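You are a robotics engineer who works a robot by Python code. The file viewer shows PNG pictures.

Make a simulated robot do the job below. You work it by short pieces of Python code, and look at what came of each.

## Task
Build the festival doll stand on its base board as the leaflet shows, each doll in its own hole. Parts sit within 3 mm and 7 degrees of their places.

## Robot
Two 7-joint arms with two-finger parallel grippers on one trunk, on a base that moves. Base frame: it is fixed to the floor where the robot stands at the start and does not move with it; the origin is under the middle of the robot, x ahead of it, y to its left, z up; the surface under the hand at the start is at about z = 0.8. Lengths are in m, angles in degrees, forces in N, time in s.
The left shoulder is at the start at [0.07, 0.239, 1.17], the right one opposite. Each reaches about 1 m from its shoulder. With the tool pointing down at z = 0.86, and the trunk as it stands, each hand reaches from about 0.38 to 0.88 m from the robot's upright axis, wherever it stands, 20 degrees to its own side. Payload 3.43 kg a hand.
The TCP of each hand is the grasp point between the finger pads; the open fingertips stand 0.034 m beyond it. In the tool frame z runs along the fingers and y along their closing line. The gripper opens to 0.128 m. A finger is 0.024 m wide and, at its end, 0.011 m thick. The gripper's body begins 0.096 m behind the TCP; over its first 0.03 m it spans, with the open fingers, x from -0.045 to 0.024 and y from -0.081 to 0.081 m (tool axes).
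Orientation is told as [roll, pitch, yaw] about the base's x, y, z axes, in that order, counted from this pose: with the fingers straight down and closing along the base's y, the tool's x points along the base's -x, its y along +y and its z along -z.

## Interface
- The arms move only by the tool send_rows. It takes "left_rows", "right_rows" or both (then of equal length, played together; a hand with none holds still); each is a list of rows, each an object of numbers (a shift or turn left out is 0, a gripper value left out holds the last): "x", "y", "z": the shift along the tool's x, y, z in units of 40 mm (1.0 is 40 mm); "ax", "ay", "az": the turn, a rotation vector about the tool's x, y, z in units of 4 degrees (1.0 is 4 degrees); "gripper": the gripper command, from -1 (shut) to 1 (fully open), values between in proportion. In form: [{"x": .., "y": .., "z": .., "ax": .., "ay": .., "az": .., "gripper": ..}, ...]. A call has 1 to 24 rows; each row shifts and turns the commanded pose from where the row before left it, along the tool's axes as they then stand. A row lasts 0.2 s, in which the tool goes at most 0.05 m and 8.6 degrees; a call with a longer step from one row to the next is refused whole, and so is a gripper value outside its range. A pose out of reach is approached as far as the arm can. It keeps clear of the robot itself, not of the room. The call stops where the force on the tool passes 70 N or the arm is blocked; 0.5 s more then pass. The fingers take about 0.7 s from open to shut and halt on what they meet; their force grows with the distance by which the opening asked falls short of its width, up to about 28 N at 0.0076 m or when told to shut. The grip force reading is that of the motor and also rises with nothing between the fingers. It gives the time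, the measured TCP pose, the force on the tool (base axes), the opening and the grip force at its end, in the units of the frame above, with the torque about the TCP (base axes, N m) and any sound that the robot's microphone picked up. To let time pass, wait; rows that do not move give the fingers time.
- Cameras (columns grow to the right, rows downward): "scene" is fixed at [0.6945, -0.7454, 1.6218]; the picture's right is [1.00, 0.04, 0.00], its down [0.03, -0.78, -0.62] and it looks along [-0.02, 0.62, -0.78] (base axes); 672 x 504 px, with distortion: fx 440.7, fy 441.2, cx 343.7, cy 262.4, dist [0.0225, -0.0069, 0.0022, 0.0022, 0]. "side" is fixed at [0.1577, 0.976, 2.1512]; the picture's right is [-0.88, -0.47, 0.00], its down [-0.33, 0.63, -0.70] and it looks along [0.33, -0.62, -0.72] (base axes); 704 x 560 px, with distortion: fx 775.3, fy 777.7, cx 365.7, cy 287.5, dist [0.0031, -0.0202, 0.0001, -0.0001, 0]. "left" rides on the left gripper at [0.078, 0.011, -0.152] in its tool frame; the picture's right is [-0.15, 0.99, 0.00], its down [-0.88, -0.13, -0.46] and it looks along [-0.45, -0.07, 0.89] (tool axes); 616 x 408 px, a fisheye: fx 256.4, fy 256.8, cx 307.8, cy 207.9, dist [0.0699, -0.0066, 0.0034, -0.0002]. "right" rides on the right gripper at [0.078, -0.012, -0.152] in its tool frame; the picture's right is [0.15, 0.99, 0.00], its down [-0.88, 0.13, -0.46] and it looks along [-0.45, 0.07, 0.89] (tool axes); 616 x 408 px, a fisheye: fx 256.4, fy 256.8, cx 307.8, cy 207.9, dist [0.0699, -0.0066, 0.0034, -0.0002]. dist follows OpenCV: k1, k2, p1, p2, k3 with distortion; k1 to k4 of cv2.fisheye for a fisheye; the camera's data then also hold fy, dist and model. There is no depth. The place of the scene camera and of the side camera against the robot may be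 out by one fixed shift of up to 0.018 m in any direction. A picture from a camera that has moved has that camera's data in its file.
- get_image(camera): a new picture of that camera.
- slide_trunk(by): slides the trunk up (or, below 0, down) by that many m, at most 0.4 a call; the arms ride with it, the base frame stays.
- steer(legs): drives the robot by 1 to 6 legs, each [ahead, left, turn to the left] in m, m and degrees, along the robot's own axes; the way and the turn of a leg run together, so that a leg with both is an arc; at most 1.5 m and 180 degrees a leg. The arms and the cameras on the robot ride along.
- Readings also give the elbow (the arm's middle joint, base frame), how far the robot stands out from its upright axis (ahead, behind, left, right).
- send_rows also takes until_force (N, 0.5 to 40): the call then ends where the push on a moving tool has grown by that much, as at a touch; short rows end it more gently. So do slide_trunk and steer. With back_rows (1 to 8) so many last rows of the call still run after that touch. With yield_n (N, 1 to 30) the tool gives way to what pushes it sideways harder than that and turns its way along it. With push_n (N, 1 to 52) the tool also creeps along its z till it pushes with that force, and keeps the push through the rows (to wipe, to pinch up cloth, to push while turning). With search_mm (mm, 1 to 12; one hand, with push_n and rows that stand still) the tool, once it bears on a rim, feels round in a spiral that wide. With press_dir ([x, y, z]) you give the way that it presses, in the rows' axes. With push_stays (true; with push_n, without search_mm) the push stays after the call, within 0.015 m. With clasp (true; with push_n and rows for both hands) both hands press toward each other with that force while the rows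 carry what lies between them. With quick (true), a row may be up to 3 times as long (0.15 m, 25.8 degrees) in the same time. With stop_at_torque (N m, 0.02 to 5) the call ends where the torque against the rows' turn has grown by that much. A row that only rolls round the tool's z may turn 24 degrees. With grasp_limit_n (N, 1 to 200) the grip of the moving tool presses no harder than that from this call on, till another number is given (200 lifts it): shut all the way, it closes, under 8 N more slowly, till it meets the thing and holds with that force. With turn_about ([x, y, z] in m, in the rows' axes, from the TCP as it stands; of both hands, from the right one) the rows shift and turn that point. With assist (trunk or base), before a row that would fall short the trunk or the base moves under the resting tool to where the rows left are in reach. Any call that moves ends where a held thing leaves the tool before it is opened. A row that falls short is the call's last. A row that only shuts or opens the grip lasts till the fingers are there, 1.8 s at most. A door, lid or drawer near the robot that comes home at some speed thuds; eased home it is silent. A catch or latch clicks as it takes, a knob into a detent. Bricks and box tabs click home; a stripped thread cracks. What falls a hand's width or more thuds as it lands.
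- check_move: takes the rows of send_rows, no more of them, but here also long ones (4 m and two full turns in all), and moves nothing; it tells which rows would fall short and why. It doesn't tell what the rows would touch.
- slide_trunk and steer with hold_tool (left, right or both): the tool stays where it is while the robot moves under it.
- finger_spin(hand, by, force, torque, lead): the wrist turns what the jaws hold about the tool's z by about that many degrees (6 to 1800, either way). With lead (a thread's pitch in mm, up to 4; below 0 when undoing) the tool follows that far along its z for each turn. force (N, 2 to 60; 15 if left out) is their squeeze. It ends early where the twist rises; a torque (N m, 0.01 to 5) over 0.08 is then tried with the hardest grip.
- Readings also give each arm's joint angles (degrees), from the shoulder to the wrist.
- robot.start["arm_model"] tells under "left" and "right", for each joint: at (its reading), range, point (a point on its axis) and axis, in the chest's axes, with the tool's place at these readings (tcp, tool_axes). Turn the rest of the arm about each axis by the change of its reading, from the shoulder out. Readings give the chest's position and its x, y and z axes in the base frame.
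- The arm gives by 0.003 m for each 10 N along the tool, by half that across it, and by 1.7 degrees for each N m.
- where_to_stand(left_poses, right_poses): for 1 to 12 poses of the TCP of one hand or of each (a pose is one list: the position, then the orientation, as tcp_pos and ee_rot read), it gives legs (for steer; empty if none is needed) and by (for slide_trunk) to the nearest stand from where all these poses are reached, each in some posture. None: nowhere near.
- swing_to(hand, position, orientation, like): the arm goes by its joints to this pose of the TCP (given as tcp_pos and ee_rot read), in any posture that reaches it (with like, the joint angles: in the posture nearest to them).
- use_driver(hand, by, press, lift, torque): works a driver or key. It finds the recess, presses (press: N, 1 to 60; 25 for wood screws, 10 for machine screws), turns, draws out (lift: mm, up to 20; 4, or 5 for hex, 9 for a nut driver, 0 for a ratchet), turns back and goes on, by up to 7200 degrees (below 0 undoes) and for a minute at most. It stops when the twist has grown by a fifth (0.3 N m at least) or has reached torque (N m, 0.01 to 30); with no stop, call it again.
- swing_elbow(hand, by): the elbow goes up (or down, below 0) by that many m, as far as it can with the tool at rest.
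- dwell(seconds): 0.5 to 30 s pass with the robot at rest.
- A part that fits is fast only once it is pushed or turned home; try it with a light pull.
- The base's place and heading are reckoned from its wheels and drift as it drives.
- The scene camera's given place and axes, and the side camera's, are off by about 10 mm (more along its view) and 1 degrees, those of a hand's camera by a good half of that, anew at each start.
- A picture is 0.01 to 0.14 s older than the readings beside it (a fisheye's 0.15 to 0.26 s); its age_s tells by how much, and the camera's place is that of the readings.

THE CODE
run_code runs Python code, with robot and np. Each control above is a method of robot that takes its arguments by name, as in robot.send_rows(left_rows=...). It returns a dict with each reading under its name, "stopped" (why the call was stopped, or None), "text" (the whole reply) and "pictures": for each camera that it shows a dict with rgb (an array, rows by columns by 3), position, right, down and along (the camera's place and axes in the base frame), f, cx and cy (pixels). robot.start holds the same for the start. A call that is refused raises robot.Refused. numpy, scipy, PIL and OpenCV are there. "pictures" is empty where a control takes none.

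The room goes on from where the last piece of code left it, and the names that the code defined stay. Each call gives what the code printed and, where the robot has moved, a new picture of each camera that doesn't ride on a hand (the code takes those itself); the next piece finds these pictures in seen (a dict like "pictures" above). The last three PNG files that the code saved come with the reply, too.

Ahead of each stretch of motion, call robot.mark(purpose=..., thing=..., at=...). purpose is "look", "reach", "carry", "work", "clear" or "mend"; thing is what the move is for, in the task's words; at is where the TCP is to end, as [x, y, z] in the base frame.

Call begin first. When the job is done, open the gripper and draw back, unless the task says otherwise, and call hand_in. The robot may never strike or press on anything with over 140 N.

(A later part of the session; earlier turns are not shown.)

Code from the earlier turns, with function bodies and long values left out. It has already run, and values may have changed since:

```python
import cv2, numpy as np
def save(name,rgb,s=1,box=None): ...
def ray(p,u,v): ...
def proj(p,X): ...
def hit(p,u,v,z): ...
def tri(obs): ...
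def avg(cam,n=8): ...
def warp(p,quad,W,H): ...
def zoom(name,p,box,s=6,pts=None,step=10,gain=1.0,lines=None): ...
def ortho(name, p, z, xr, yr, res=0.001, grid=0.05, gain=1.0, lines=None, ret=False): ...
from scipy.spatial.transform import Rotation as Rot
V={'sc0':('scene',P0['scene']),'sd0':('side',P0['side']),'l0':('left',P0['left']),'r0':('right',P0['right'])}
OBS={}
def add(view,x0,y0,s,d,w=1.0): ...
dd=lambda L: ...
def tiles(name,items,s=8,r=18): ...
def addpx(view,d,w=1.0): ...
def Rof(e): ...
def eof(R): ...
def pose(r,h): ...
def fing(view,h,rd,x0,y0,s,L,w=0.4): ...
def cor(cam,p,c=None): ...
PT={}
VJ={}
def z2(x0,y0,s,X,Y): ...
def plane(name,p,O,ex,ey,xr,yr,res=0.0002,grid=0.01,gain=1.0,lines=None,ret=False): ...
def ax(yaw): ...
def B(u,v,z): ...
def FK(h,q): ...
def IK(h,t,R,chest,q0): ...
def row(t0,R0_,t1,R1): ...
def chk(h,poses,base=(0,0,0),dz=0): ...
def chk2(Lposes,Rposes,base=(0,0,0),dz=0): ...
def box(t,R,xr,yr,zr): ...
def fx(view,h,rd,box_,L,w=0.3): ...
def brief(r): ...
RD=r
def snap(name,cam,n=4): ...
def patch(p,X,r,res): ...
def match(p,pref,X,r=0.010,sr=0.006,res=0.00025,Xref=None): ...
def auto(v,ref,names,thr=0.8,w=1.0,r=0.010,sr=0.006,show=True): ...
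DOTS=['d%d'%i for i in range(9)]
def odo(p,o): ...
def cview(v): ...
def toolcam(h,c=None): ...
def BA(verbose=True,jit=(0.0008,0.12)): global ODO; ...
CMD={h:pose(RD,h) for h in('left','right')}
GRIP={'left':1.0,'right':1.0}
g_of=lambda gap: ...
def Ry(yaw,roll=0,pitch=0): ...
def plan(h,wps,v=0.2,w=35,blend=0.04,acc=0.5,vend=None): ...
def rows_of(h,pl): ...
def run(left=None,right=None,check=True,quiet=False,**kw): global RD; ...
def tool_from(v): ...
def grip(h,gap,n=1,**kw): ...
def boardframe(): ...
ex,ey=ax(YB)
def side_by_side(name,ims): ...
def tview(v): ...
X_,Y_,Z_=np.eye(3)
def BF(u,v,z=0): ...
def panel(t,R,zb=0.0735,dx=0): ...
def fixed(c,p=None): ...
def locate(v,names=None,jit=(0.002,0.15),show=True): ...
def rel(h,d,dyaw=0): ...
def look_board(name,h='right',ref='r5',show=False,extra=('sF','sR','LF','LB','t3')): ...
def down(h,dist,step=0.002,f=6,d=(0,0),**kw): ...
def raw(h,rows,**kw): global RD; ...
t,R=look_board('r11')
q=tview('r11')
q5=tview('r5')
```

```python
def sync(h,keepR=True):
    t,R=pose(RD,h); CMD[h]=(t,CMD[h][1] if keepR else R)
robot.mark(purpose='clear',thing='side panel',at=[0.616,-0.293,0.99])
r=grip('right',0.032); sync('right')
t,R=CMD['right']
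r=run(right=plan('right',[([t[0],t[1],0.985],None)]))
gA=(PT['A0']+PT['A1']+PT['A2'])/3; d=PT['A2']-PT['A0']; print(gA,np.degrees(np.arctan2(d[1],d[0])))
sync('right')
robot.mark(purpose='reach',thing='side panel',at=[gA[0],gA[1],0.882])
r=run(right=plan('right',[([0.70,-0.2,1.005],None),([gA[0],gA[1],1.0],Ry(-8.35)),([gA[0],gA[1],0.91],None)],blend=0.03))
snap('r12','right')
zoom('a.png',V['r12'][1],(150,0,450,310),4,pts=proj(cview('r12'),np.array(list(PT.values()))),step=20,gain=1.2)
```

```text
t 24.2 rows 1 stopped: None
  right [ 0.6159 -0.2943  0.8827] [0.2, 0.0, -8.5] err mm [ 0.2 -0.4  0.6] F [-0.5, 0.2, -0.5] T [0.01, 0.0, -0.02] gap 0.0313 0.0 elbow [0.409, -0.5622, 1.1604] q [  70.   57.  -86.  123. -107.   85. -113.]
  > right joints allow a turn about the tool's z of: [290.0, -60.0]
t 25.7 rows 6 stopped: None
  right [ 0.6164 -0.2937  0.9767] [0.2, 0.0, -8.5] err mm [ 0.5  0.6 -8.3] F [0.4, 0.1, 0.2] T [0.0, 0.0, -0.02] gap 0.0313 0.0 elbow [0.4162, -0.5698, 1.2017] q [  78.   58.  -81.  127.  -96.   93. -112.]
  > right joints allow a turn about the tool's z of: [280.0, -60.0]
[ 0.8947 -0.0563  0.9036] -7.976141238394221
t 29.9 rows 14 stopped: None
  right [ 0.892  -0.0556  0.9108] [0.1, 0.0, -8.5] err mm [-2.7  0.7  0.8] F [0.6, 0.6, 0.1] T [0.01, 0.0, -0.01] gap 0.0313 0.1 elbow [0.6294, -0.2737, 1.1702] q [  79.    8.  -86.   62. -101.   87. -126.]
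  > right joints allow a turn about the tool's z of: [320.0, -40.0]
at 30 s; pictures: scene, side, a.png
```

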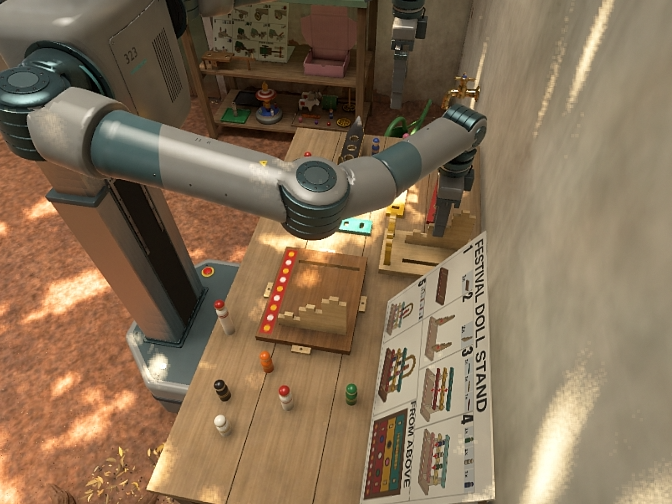

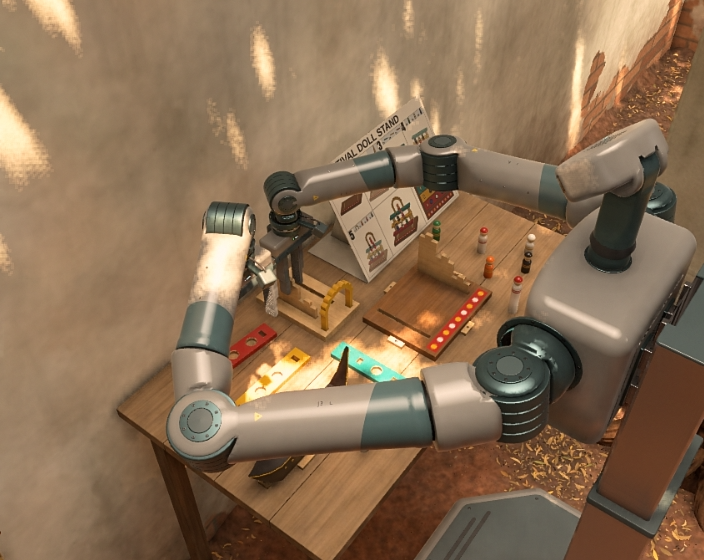

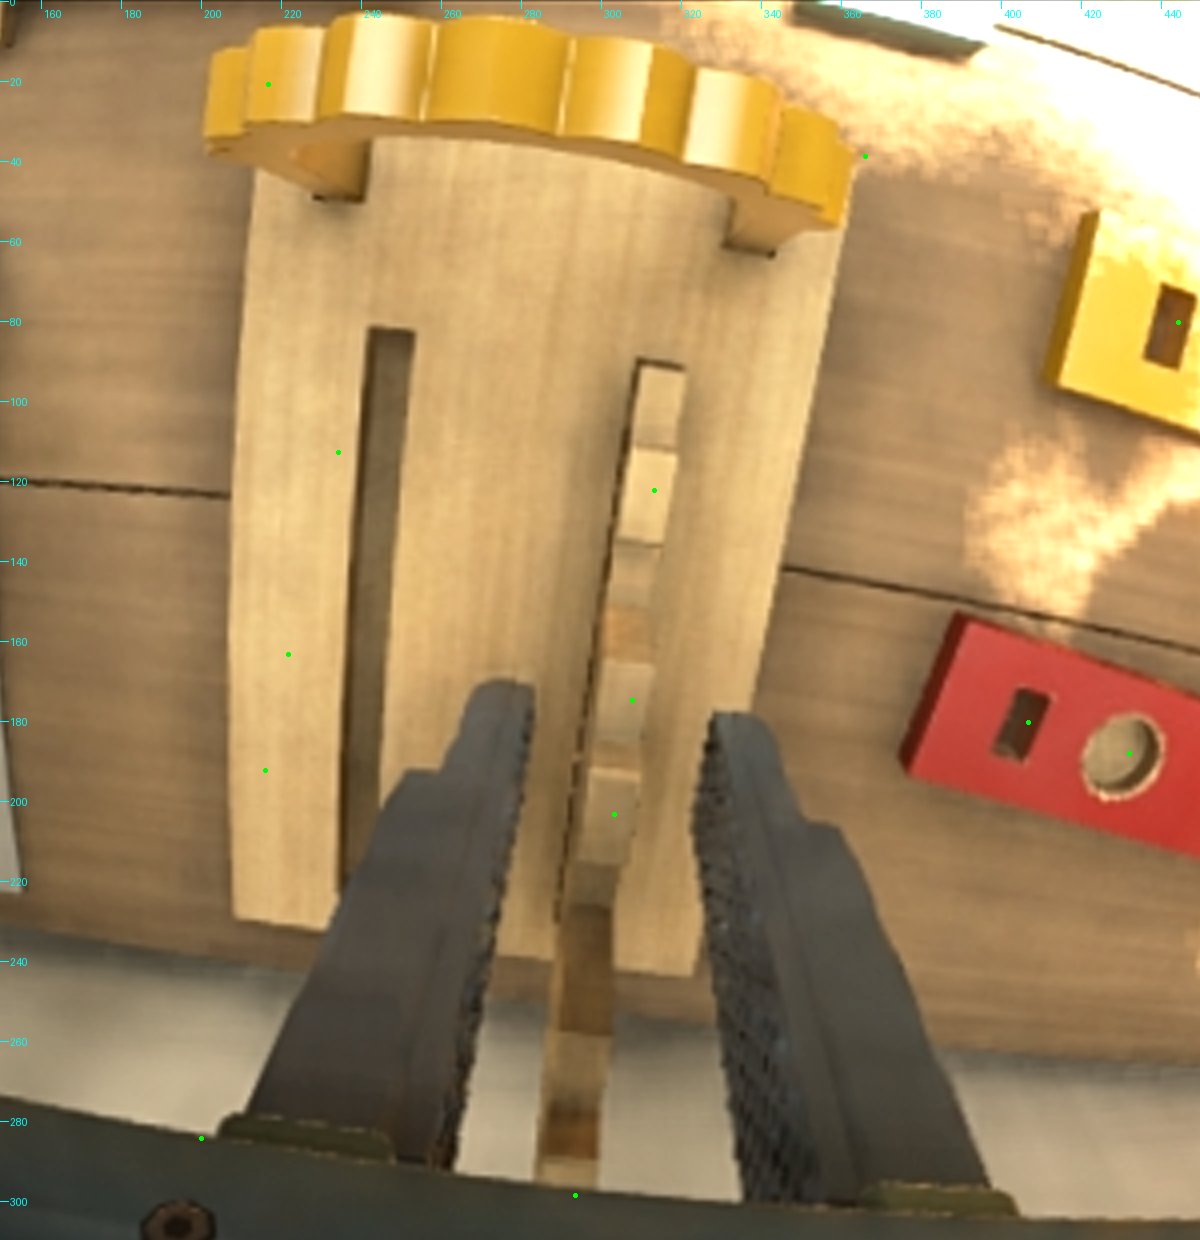

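```python
add('r12',150,0,4,dict(A0=(646,496),A1=(610,816),A1f=(624,701),y0=(1169,326),r0=(1020,724),r1=(1122,756)))
t,R=locate('r12'); print(t,eof(R))
e={k:R.T@(PT[k]-t) for k in('A0','A1','A2')}; print(e)
q=tview('r12'); zA=e['A0'][2]
side_by_side('a.png',[plane(None,q,[0,0,z],Y_,X_,(-0.015,0.015),(-0.03,0.08),res=0.0001,grid=0.005,gain=1.2) for z in(zA+0.013,zA,zA-0.027,zA-0.04)])
plane('b.png',cview('r12'),[0.8865,-0.1163,0.8207],-ey,ex,(-0.02,0.02),(-0.08,0.08),res=0.00015,grid=0.005)
print(cview('r12')['position'])
```

```text
r12 n 6 rms 0.38 max 0.73 A1 [ 1.2  0.3 -1.9] [0.13 0.03 0.05]
[ 0.8927 -0.0556  0.9122] [ 0.021   0.0785 -8.6257]
{'A0': array([ 0.0459, -0.0007,  0.0491]), 'A1': array([-0.002 , -0.0007,  0.0081]), 'A2': array([-0.0503,  0.0004, -0.0312])}
[ 0.8193 -0.0537  1.0597]
at 30 s; pictures: a.png, b.png
```

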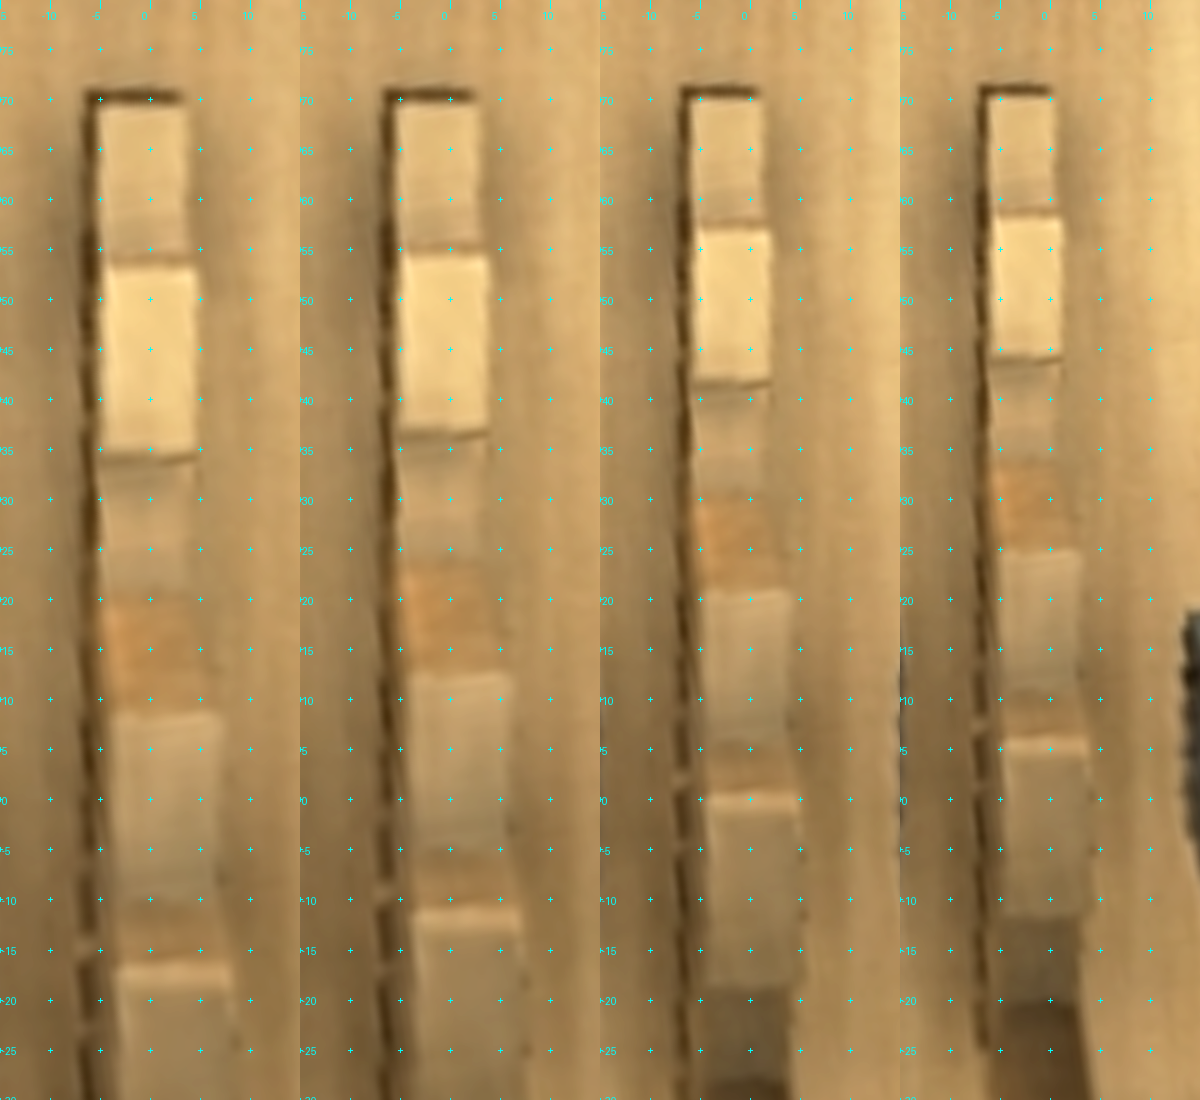

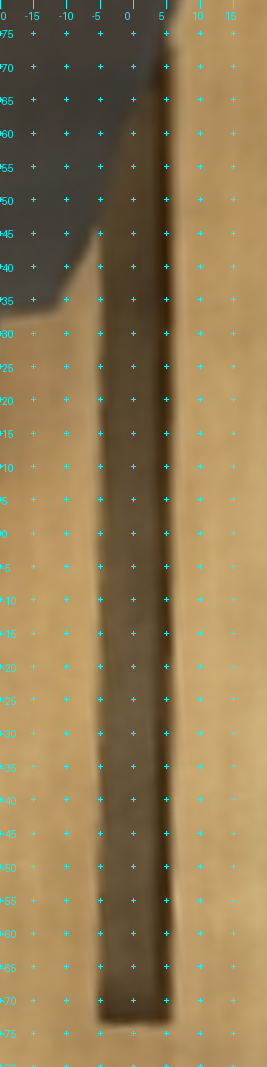

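```python
t1,_=rel('right',[-0.0023,-0.0006,0.0295])
r=run(right=plan('right',[(t1,None)],v=0.1))
r=grip('right',None)
snap('r13','right')
t,R=CMD['right']
tgt=BF(0.0947,0.085); print(tgt)
robot.mark(purpose='carry',thing='side panel',at=[tgt[0],tgt[1],0.882])
if abs(r['right_finger_gap']-0.009)<0.002:
    r=run(right=plan('right',[([t[0],t[1],0.905],None)],v=0.06))
    if r and not r['stopped'] and abs(r['right_wrist_force'][2])<3:
        r=run(right=plan('right',[([t[0],t[1],1.035],None),([0.69,-0.11,1.035],None),([tgt[0]+0.001,tgt[1]-0.001,0.97],Ry(-8.35)),([tgt[0]+0.001,tgt[1]-0.001,0.902],None)]))
        t,R=look_board('r14',ref='r1',extra=('sF','sR','t0'),show=True); print(t,eof(R))
        for u in(0.0222,0.0947,0.1672): print(R.T@(BF(u,0.085)-t))
        zoom('a.png',V['r14'][1],(60,0,480,310),3,pts=proj(cview('r14'),np.array(list(PT.values()))),step=20,gain=1.0)
        q=tview('r14')
        side_by_side('b.png',[plane(None,q,[0,0,z],Y_,X_,(-0.015,0.015),(-0.03,0.08),res=0.0001,grid=0.005,gain=1.2) for z in(0.0315,0.0185,-0.0085,-0.0215)])
```

```text
t 31.0 rows 3 stopped: None
  right [ 0.895  -0.0571  0.8802] [0.1, 0.0, -8.5] err mm [-1.9  0.1 -0.3] F [0.3, -0.2, 0.0] T [0.04, -0.04, 0.01] gap 0.0313 0.0 elbow [0.6269, -0.2704, 1.1571] q [  77.    7.  -87.   59. -102.   85. -127.]
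  > right joints allow a turn about the tool's z of: [310.0, -40.0]
t 31.6 rows 1 stopped: None
  right [ 0.8953 -0.0573  0.8799] [0.0, 0.1, -8.5] err mm [-1.6 -0.1 -0.6] F [-0.7, 0.1, -0.1] T [0.0, 0.01, -0.02] gap 0.0086 28.4 elbow [0.6303, -0.2672, 1.1562] q [  77.    6.  -87.   59. -102.   85. -127.]
  > right joints allow a turn about the tool's z of: [310.0, -40.0]
[ 0.6413 -0.1248  0.8212]
t 32.6 rows 3 stopped: None
  right [ 0.8952 -0.0566  0.9058] [0.0, 0.1, -8.5] err mm [-1.7  0.6  0.8] F [-0.2, 0.1, -0.5] T [-0.02, -0.02, 0.01] gap 0.0087 28.1 elbow [0.6297, -0.2698, 1.1698] q [  79.    7.  -86.   60. -101.   86. -127.]
  > right joints allow a turn about the tool's z of: [320.0, -40.0]
t 36.0 rows 15 stopped: None
  right [ 0.6388 -0.1262  0.9026] [0.0, 0.1, -8.5] err mm [-3.5 -0.4  0.6] F [-0.9, 0.6, -0.9] T [-0.01, -0.03, -0.02] gap 0.0087 28.4 elbow [0.5409, -0.4511, 1.144] q [  73.   34.  -88.  121. -106.   91.  -92.]
  > right joints allow a turn about the tool's z of: [270.0, -80.0]
r14 d0(0.8,0.0|0.96) d1(1.1,0.6|0.97) d2(1.3,1.0|0.97) d3(1.1,1.3|0.98) d4(1.4,1.8|0.96) d5(1.4,1.9|0.98) d6(1.6,2.3|0.97) d7(1.7,2.6|0.98) d8(1.7,2.9|0.97)
r14 sF(1.8,1.6|0.89) t0(0.7,-3.6|0.95)
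r14 n 11 rms 0.17 max 0.32 t0 [-2.2  1.4 -4.3] [-0.01  0.3   0.3 ]
[ 0.6407 -0.1264  0.9071] [ 0.3931  0.196  -8.639 ]
[0.0719 0.0009 0.0862]
[-0.0006  0.0011  0.0859]
[-0.0731  0.0012  0.0857]
at 36 s; pictures: scene, side, a.png, b.png
```

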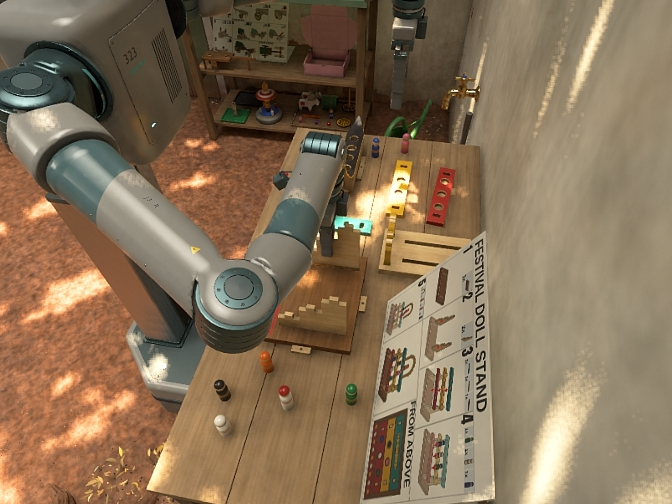

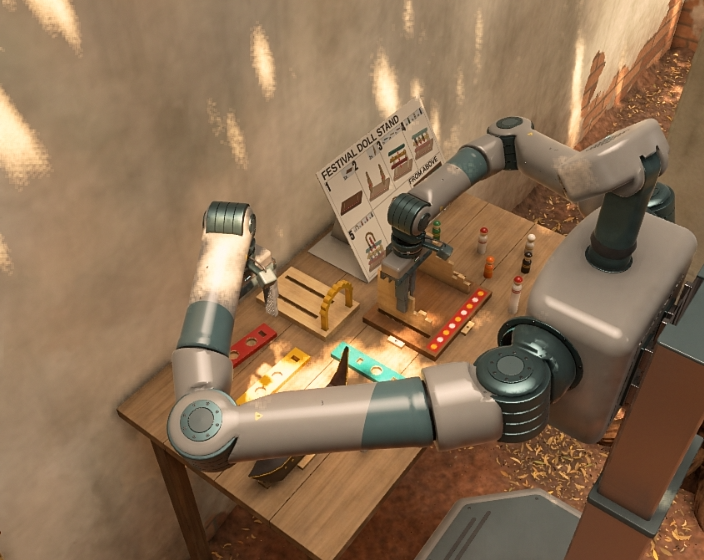

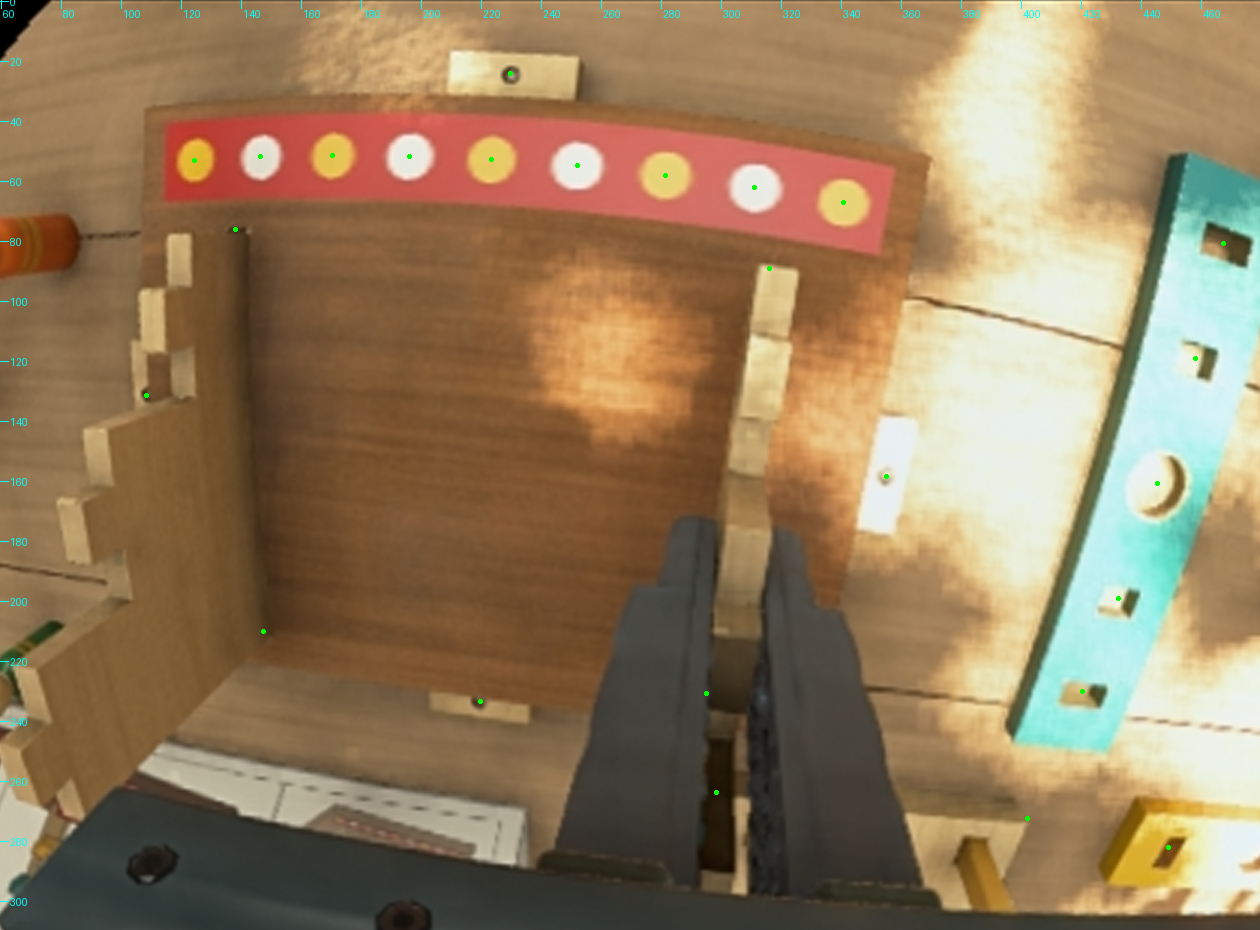

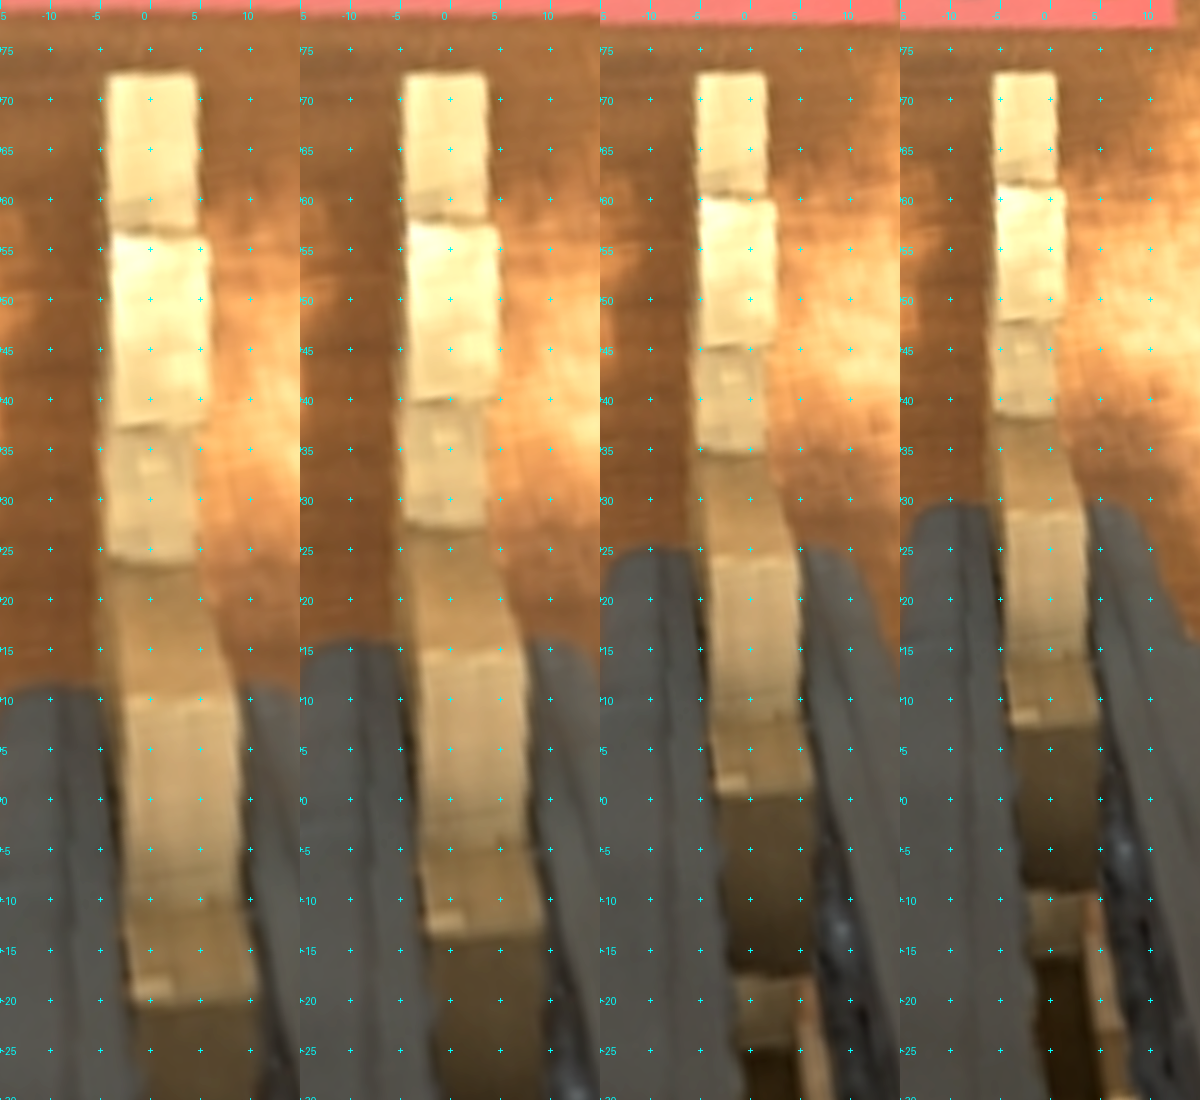

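```python
add('r14',60,0,3,dict(sL=(886,475),sB=(479,701),kFL=(1028,820)),0.7)
auto('r14','r5',DOTS,r=0.011); auto('r14','r5',['sF'],r=0.006); auto('r14','r1',['t4','t1','t3'],r=0.011,w=0.4,thr=0.7)
for v in('r6','r7','r8','r9','r10','r4','r13'):
    if v in V:
        globals().setdefault('VOLD',{})[v]=V.pop(v); VJ.pop(v,None)
        for k in [k for k in OBS if k[0]==v]: del OBS[k]
BA(jit=(0.0012,0.15))
m,YB=boardframe(); ex,ey=ax(YB); print(m,YB)
for v,s in(('r11',-1),('r14',1)):
    t,R=tool_from(v); print(v,t,eof(R))
    for u in(0.0222,0.0947,0.1672): print(R.T@(BF(u,0.085*s)-t))
q=tview('r14'); q5=tview('r5')
for z,x in((0.0185,0.048),(0.0315,0.068)):
    print(match(q,q5,np.array([x,0,z]),r=0.011 if z<0.02 else 0.006,sr=0.002,res=0.0001))
```

```text
r14 d0(-0.1,0.2|0.98) d1(-0.0,0.0|1.00) d2(-0.0,-0.0|0.99) d3(-0.1,-0.2|1.00) d4(0.0,-0.1|0.99) d5(-0.1,-0.2|1.00) d6(0.0,-0.1|0.99) d7(0.1,-0.1|1.00) d8(-0.0,0.1|0.99)
r14 sF(0.0,0.3|0.90)
r14 t4(1.2,0.9|0.96) t1(0.1,0.8|0.95) t3(0.8,0.7|0.95)
odo [-0.0002 -0.0003  0.0005] tip [-0.0048]
scene [  3.9   8.3 -18.2] [0.12 0.03 0.34] +- [1.9 2.4 2.9] [0.08 0.11 0.1 ]
side [-3.3  1.1 12.3] [ 0.37  0.12 -0.29] +- [3.7 4.1 3.7] [0.12 0.12 0.09]
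left [ 1.2  0.3 10.9] [ 0.09 -0.16 -0.2 ] +- [0.7 1.5 2.9] [0.15 0.14 0.14]
right [1.8 2.8 6.3] [0.35 0.48 0.07] +- [0.5 1.5 2.8] [0.1  0.1  0.11]
sc0 47 rms 0.22 worst RB 0.64  
sd0 46 rms 0.29 worst RB 1.01  
l0 31 rms 0.15 worst LF 0.50 [-0.1  0.2 -0.3] [-0.02  0.06  0.03]
r0 26 rms 0.21 worst kFR 0.67 [ 1.  -0.  -0.1] [-0.03  0.11 -0.05]
l1 24 rms 0.18 worst t0 0.52 [-0.3  1.6 -0.5] [-0.05 -0.12 -0.08]
r1 24 rms 0.30 worst RF 0.81 [-0.1  0.3 -0.1] [0.05 0.07 0.05]
r2 17 rms 0.25 worst kFR 0.63 [ 1.2 -0.9  0.4] [ 0.02 -0.06 -0.07]
r3 7 rms 0.25 worst A0 0.44 [-0.2  0.2  0. ] [-0.04 -0.01 -0.11]
r5 17 rms 0.26 worst kFR 0.81 [-1.  -1.1  1.3] [-0.01 -0.06 -0.1 ]
r11 14 rms 0.05 worst LB 0.08 [ 1.2 -0.2  0.5] [ 0.01 -0.04  0.14]
r12 6 rms 0.17 worst A1 0.23 [ 0.9  0.  -1.1] [0.08 0.06 0.01]
r14 17 rms 0.21 worst t4 0.40 [-1.1  1.  -3.5] [-0.    0.07  0.12]
[ 0.5348 -0.195   0.8206] -8.540169823527217
r11 [ 0.616  -0.2933  0.8824] [-0.0849 -0.0886 -8.6353]
[0.0728 0.0001 0.0617]
[0.0003 0.0003 0.0618]
[-0.0722  0.0004  0.0619]
r14 [ 0.6407 -0.1259  0.9061] [ 0.1119  0.1601 -8.5783]
[0.0721 0.0008 0.0857]
[-0.0004  0.0008  0.0855]
[-0.0729  0.0009  0.0853]
(array([0.049 , 0.0002, 0.0185]), np.float32(0.79973334))
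(array([0.0689, 0.0001, 0.0315]), np.float32(0.97990584))
at 36 s; pictures: none, as the robot has not moved
```

```python
t1,_=rel('right',[-0.0012,0.00045,0.006]); t2,_=rel('right',[-0.0012,0.00045,0.0115])
r=run(right=plan('right',[(t1,None),(t2,None)],v=0.05))
t,R=look_board('r15',ref='r14',extra=('sF','sL','sB','RF','t0','t1','t3','t4')); print(t,eof(R))
for u in(0.0222,0.0947,0.1672): print(R.T@(BF(u,0.085)-t))
zoom('a.png',V['r15'][1],(270,60,360,200),8,gain=1.2)
```

```text
t 36.9 rows 2 stopped: None
  right [ 0.6399 -0.1248  0.8911] [0.1, 0.1, -8.5] err mm [-3.7  0.7  0.6] F [1.0, 0.3, -0.4] T [0.02, 0.0, 0.03] gap 0.0087 27.8 elbow [0.5421, -0.4487, 1.1369] q [  72.   33.  -88.  120. -107.   90.  -93.]
  > right joints allow a turn about the tool's z of: [270.0, -80.0]
r15 n 17 rms 0.18 max 0.38 sB [ 0.3  0.1 -0.2] [-0.1   0.07  0.01]
[ 0.6423 -0.1255  0.8924] [ 0.1057 -0.0153 -8.597 ]
[0.0739 0.0001 0.0717]
[0.0014 0.0002 0.0718]
[-0.0711  0.0003  0.0718]
at 37 s; pictures: scene, side, a.png
```

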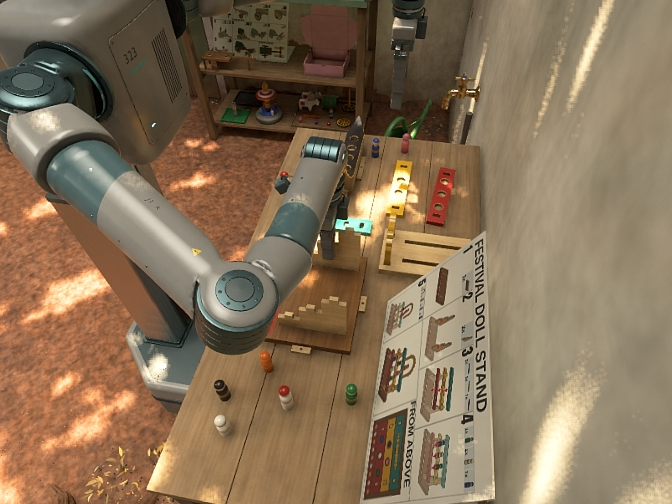

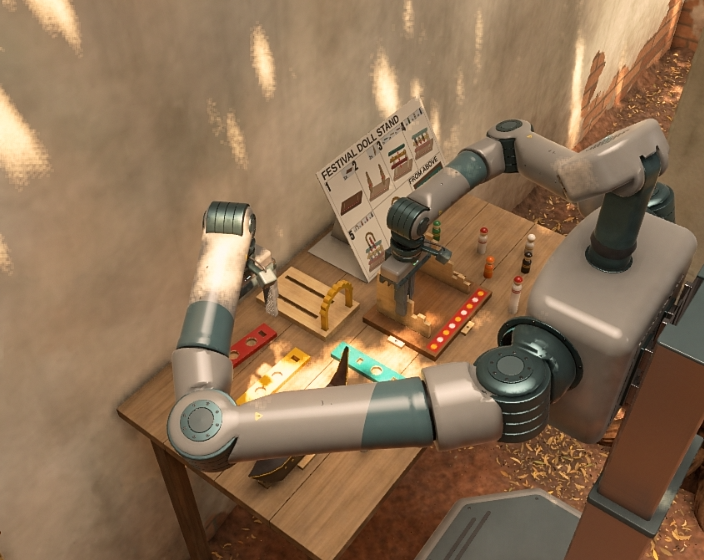

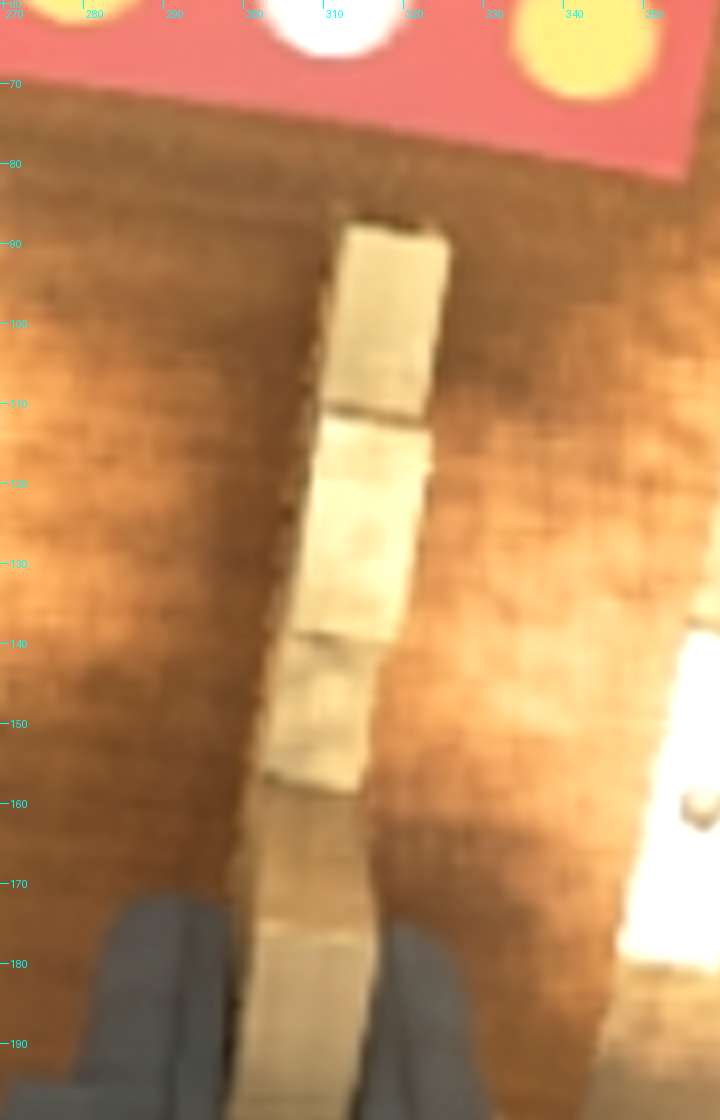

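```python
robot.mark(purpose='work',thing='side panel',at=[0.641,-0.1255,0.881])
r=raw('right',[{'x':0.0003/0.04}]*2+[{'x':0}]*8,push_n=6)
t,R=look_board('r16',ref='r14',extra=('sF','sL','sB','RF','t0','t1','t3','t4')); print(t,eof(R))
for u in(0.0222,0.0947,0.1672): print(R.T@(BF(u,0.085)-t))
zoom('a.png',V['r16'][1],(270,60,360,200),8,gain=1.2)
```

```text
time: 39.1
right_tcp_pos: [0.6402, -0.1255, 0.8799]
right_ee_rot: [0.0, 0.0, -8.5]
right_wrist_force: [-0.9, -0.2, 6.2]
right_mean force: [0.19, -0.55, 2.71]
right_torque: [-0.09, 0.01, 0.02]
right_finger_gap: 0.0087
right_finger_force: 28.5
right_joint angles: [71.0, 33.2, -89.0, 119.9, -108.6, 89.8, -93.3]
right_elbow: [0.5371, -0.4449, 1.1322]
right joints allow a turn about the tool's z of: [270.0, -80.0]
r16 n 17 rms 0.16 max 0.35 RF [-0.9  0.2 -1.2] [-0.15  0.09  0.  ]
[ 0.6416 -0.1252  0.88  ] [ 0.0771  0.0179 -8.5814]
[0.0731 0.     0.0594]
[0.0006 0.0001 0.0594]
[-0.0719  0.0001  0.0594]
at 39 s; pictures: scene, side, a.png
```

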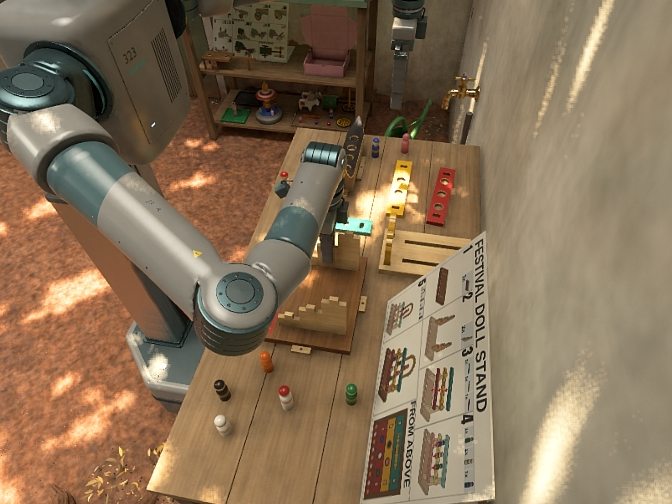

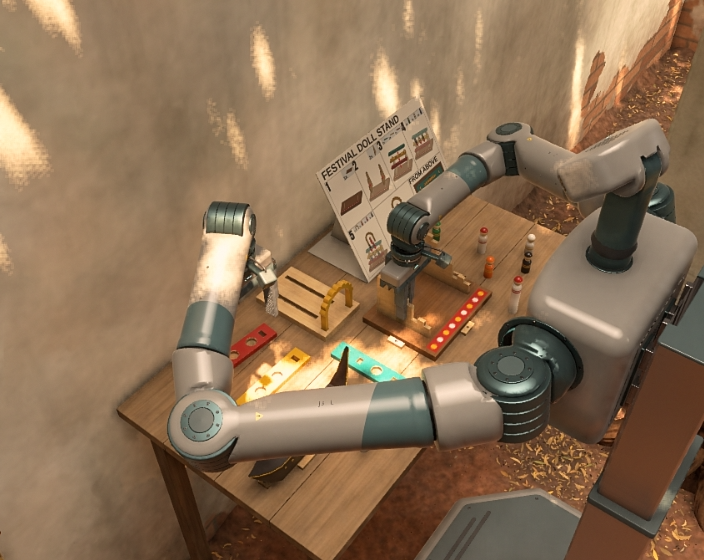

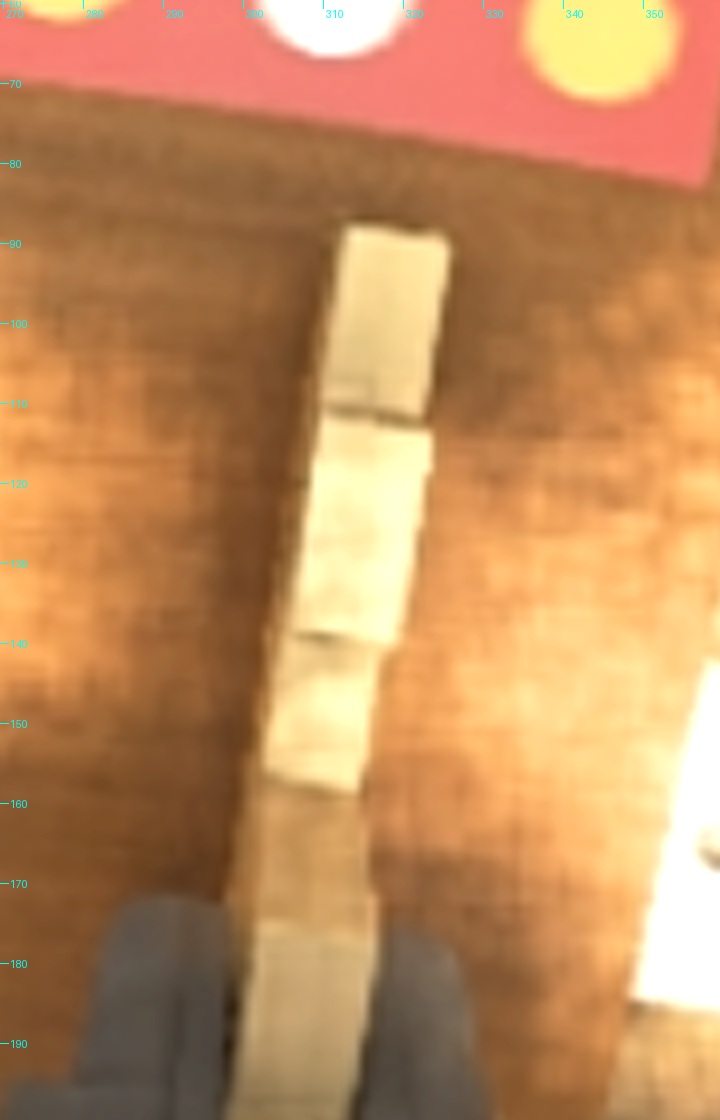

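```python
robot.mark(purpose='clear',thing='side panel',at=[0.641,-0.125,1.0])
r=grip('right',0.032); sync('right')
t,R=CMD['right']
r=run(right=plan('right',[([t[0],t[1],1.0],None)])); sync('right'); sync('left',keepR=False)
def plankpose(a,b):
    d=PT[b]-PT[a]; return (PT[a]+PT[b])/2,np.degrees(np.arctan2(d[1],d[0]))
cR,yR=plankpose('r0','r4'); print(cR,yR,PT['green'])
robot.mark(purpose='reach',thing='red plank',at=[cR[0],cR[1],0.837])
g=PT['green']
r=run(right=plan('right',[([0.66,-0.3,1.005],None),([g[0]-0.005,g[1],0.99],Ry(-8.5),0.045)]),
      left=plan('left',[([cR[0]-0.01,cR[1]+0.01,0.99],Ry(yR-8),0.08),([cR[0],cR[1],0.90],Ry(yR),0.07)]))
snap('l2','left'); snap('r17','right')
zoom('a.png',V['l2'][1],(0,0,616,408),2.4,pts=proj(cview('l2'),np.array(list(PT.values()))),step=50)
zoom('b.png',V['r17'][1],(0,0,616,408),2.4,pts=proj(cview('r17'),np.array(list(PT.values()))),step=50)
```

```text
t 40.1 rows 1 stopped: None
  right [ 0.6403 -0.1251  0.8801] [0.0, 0.1, -8.5] err mm [0.1 0.4 0.2] F [-0.1, -0.3, 0.0] T [-0.03, 0.03, 0.02] gap 0.0316 0.1 elbow [0.5355, -0.4471, 1.1297] q [  71.   33.  -89.  120. -108.   90.  -93.]
  > right joints allow a turn about the tool's z of: [270.0, -80.0]
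t 42.5 rows 6 stopped: None
  right [ 0.6408 -0.124   0.9975] [0.0, 0.1, -8.5] err mm [ 0.5  1.1 -2.5] F [-0.2, 0.7, 0.2] T [-0.03, 0.0, -0.02] gap 0.0316 0.0 elbow [0.5563, -0.4478, 1.1988] q [ 81.  33. -82. 124. -95.  97. -90.]
  > right joints allow a turn about the tool's z of: [260.0, -80.0]
[0.9331 0.133  0.815 ] 74.78367036909282 [ 0.7005 -0.439   0.8575]
t 47.0 rows 16 stopped: None
  left [0.9309 0.1332 0.9019] [0.0, 0.2, 74.7] err mm [-2.2  0.2  1.9] F [0.5, -0.4, 0.0] T [0.0, -0.02, -0.03] gap 0.07 0.0 elbow [0.6917, 0.3786, 1.1576] q [  76.   25.  -81.   70. -103.   88.  -54.]
  right [ 0.6966 -0.44    0.9896] [-0.1, 0.0, -8.4] err mm [ 1.1 -1.  -0.4] F [0.1, 0.0, 0.0] T [-0.01, 0.03, 0.03] gap 0.0446 0.1 elbow [0.3856, -0.5844, 1.2142] q [  80.   62.  -80.  102.  -94.   92. -140.]
  > left joints allow a turn about the tool's z of: [110.0, -230.0]
  > right joints allow a turn about the tool's z of: [310.0, -30.0]
at 47 s; pictures: scene, side, a.png, b.png
```

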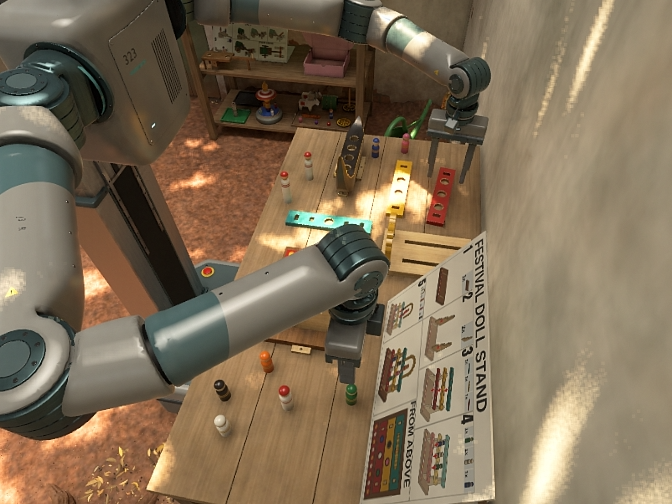

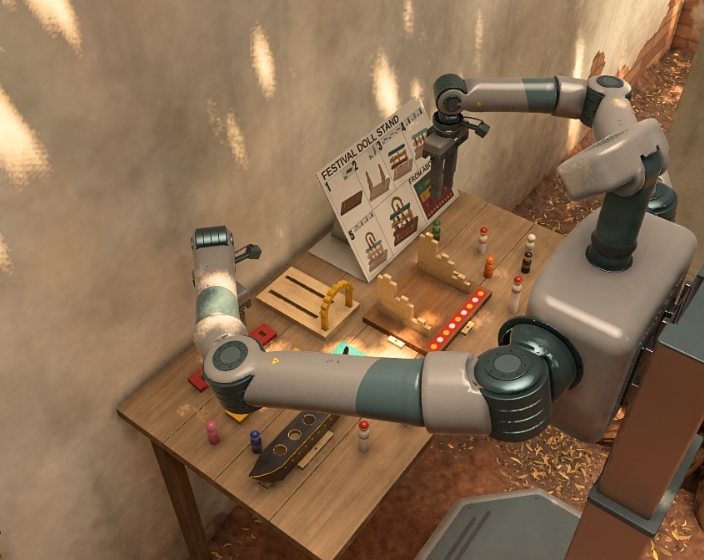

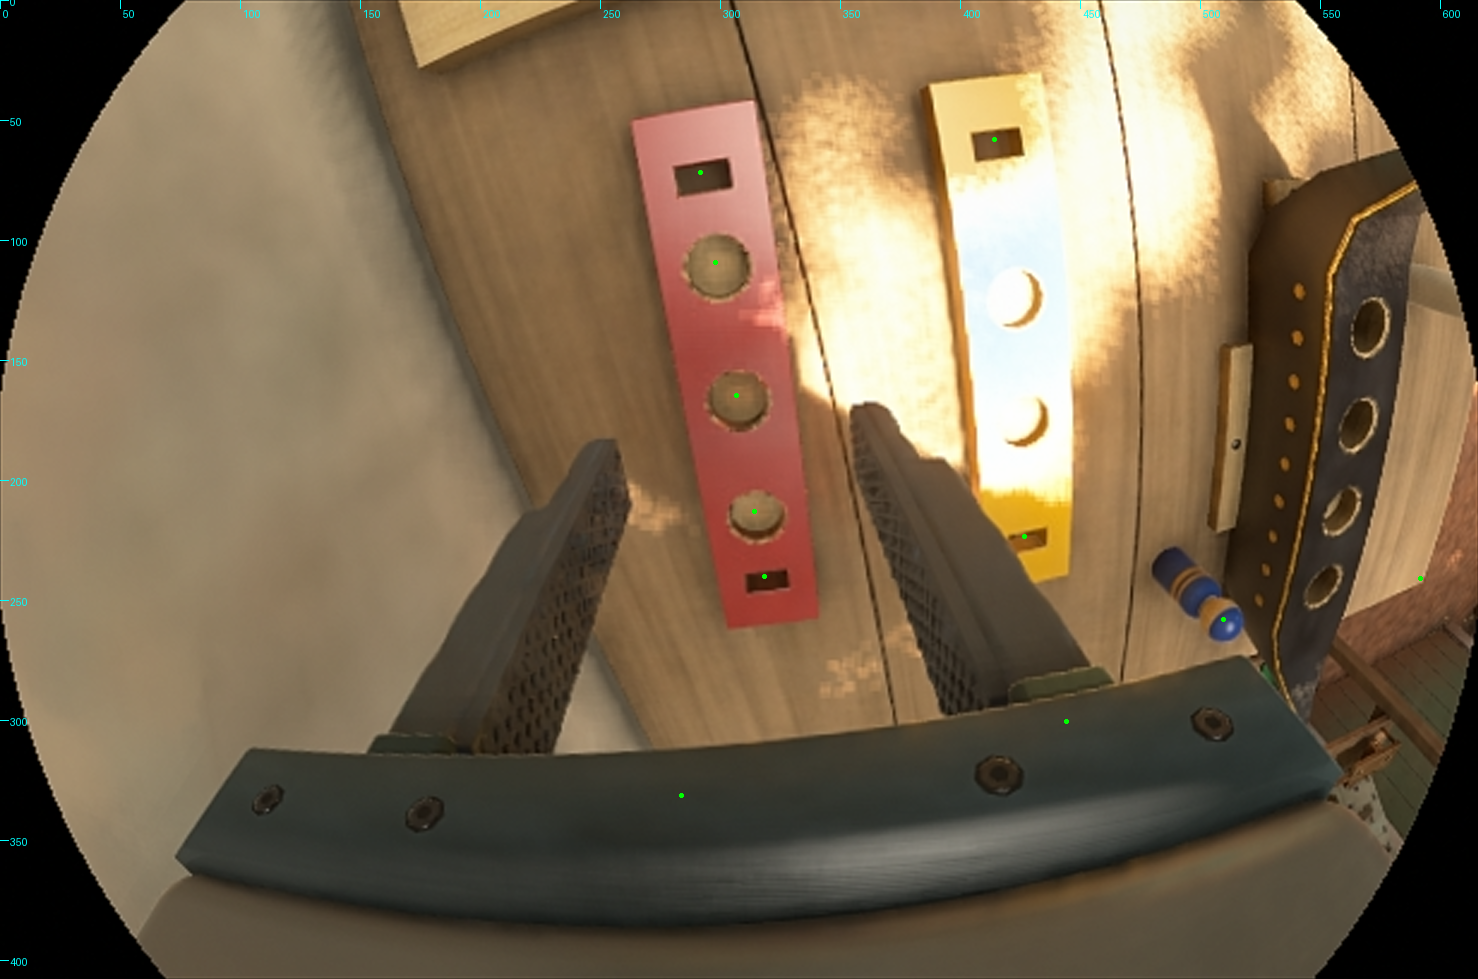

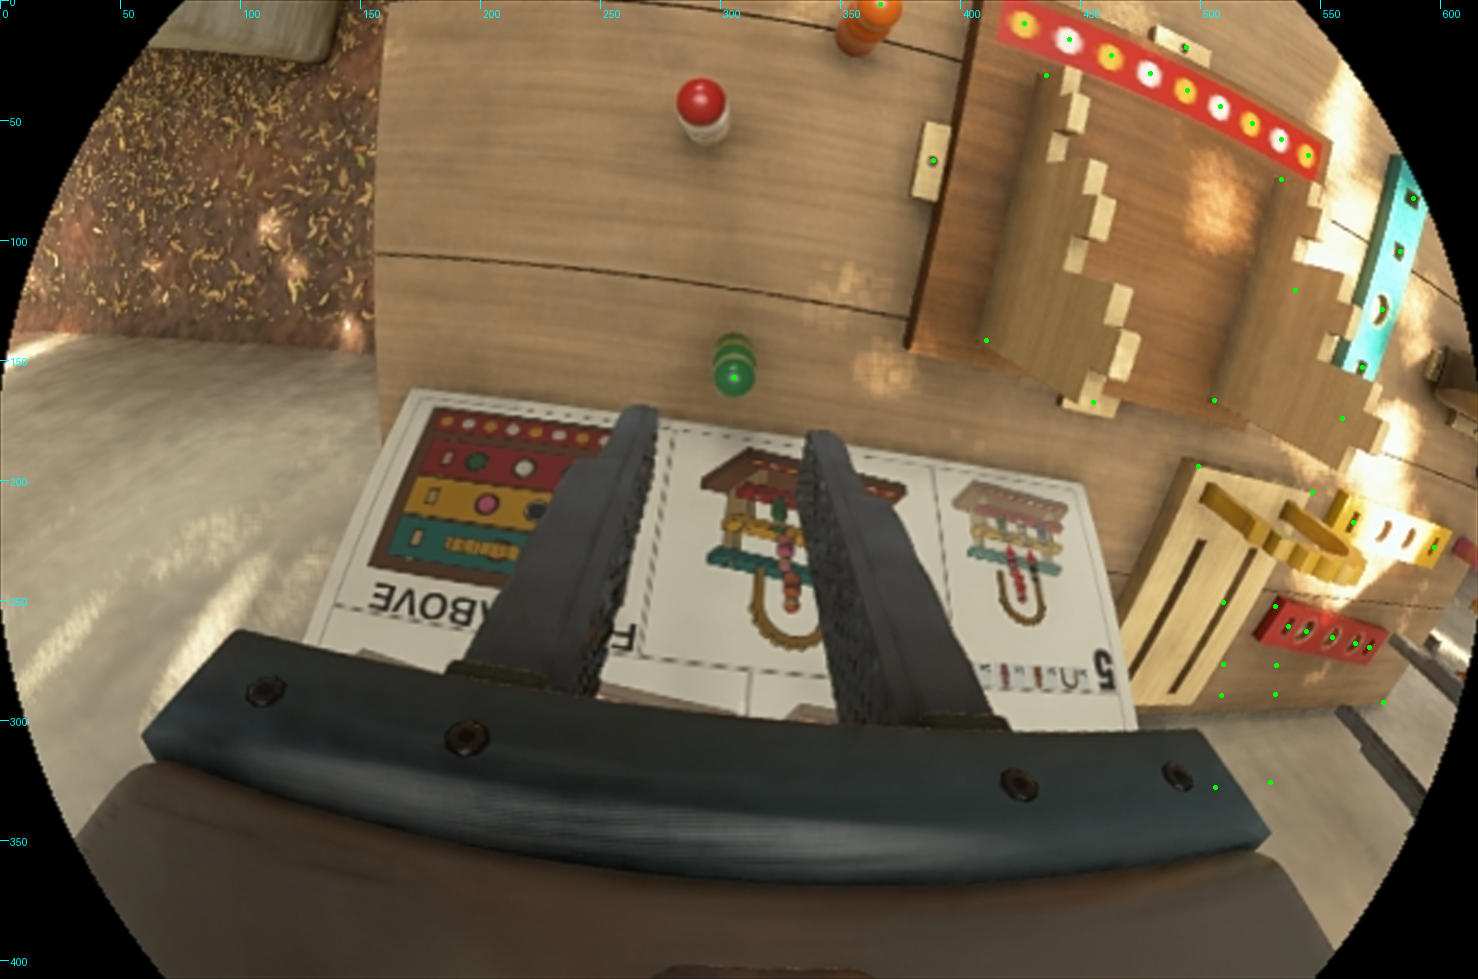

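```python
exR,eyR=ax(yR)
i1=plane(None,cview('l2'),cR,-eyR,exR,(-0.03,0.03),(-0.12,0.12),res=0.0002,grid=0.01)
cY,yY=plankpose('y0','y3'); exY,eyY=ax(yY)
i2=plane(None,cview('l2'),cY,-eyY,exY,(-0.03,0.03),(-0.12,0.12),res=0.0002,grid=0.01)
side_by_side('a.png',[i1,i2])
zoom('b.png',V['r17'][1],(400,10,600,210),6)
im=zoom('c.png',V['r17'][1],(140,155,480,300),4); im.rotate(180).save('c.png')
print(cview('l2')['position'],cR,cY,yY)
```

```text
[0.9021 0.0681 1.0468] [0.9331 0.133  0.815 ] [0.8215 0.1613 0.8149] 79.56942729845974
at 47 s; pictures: a.png, b.png, c.png
```

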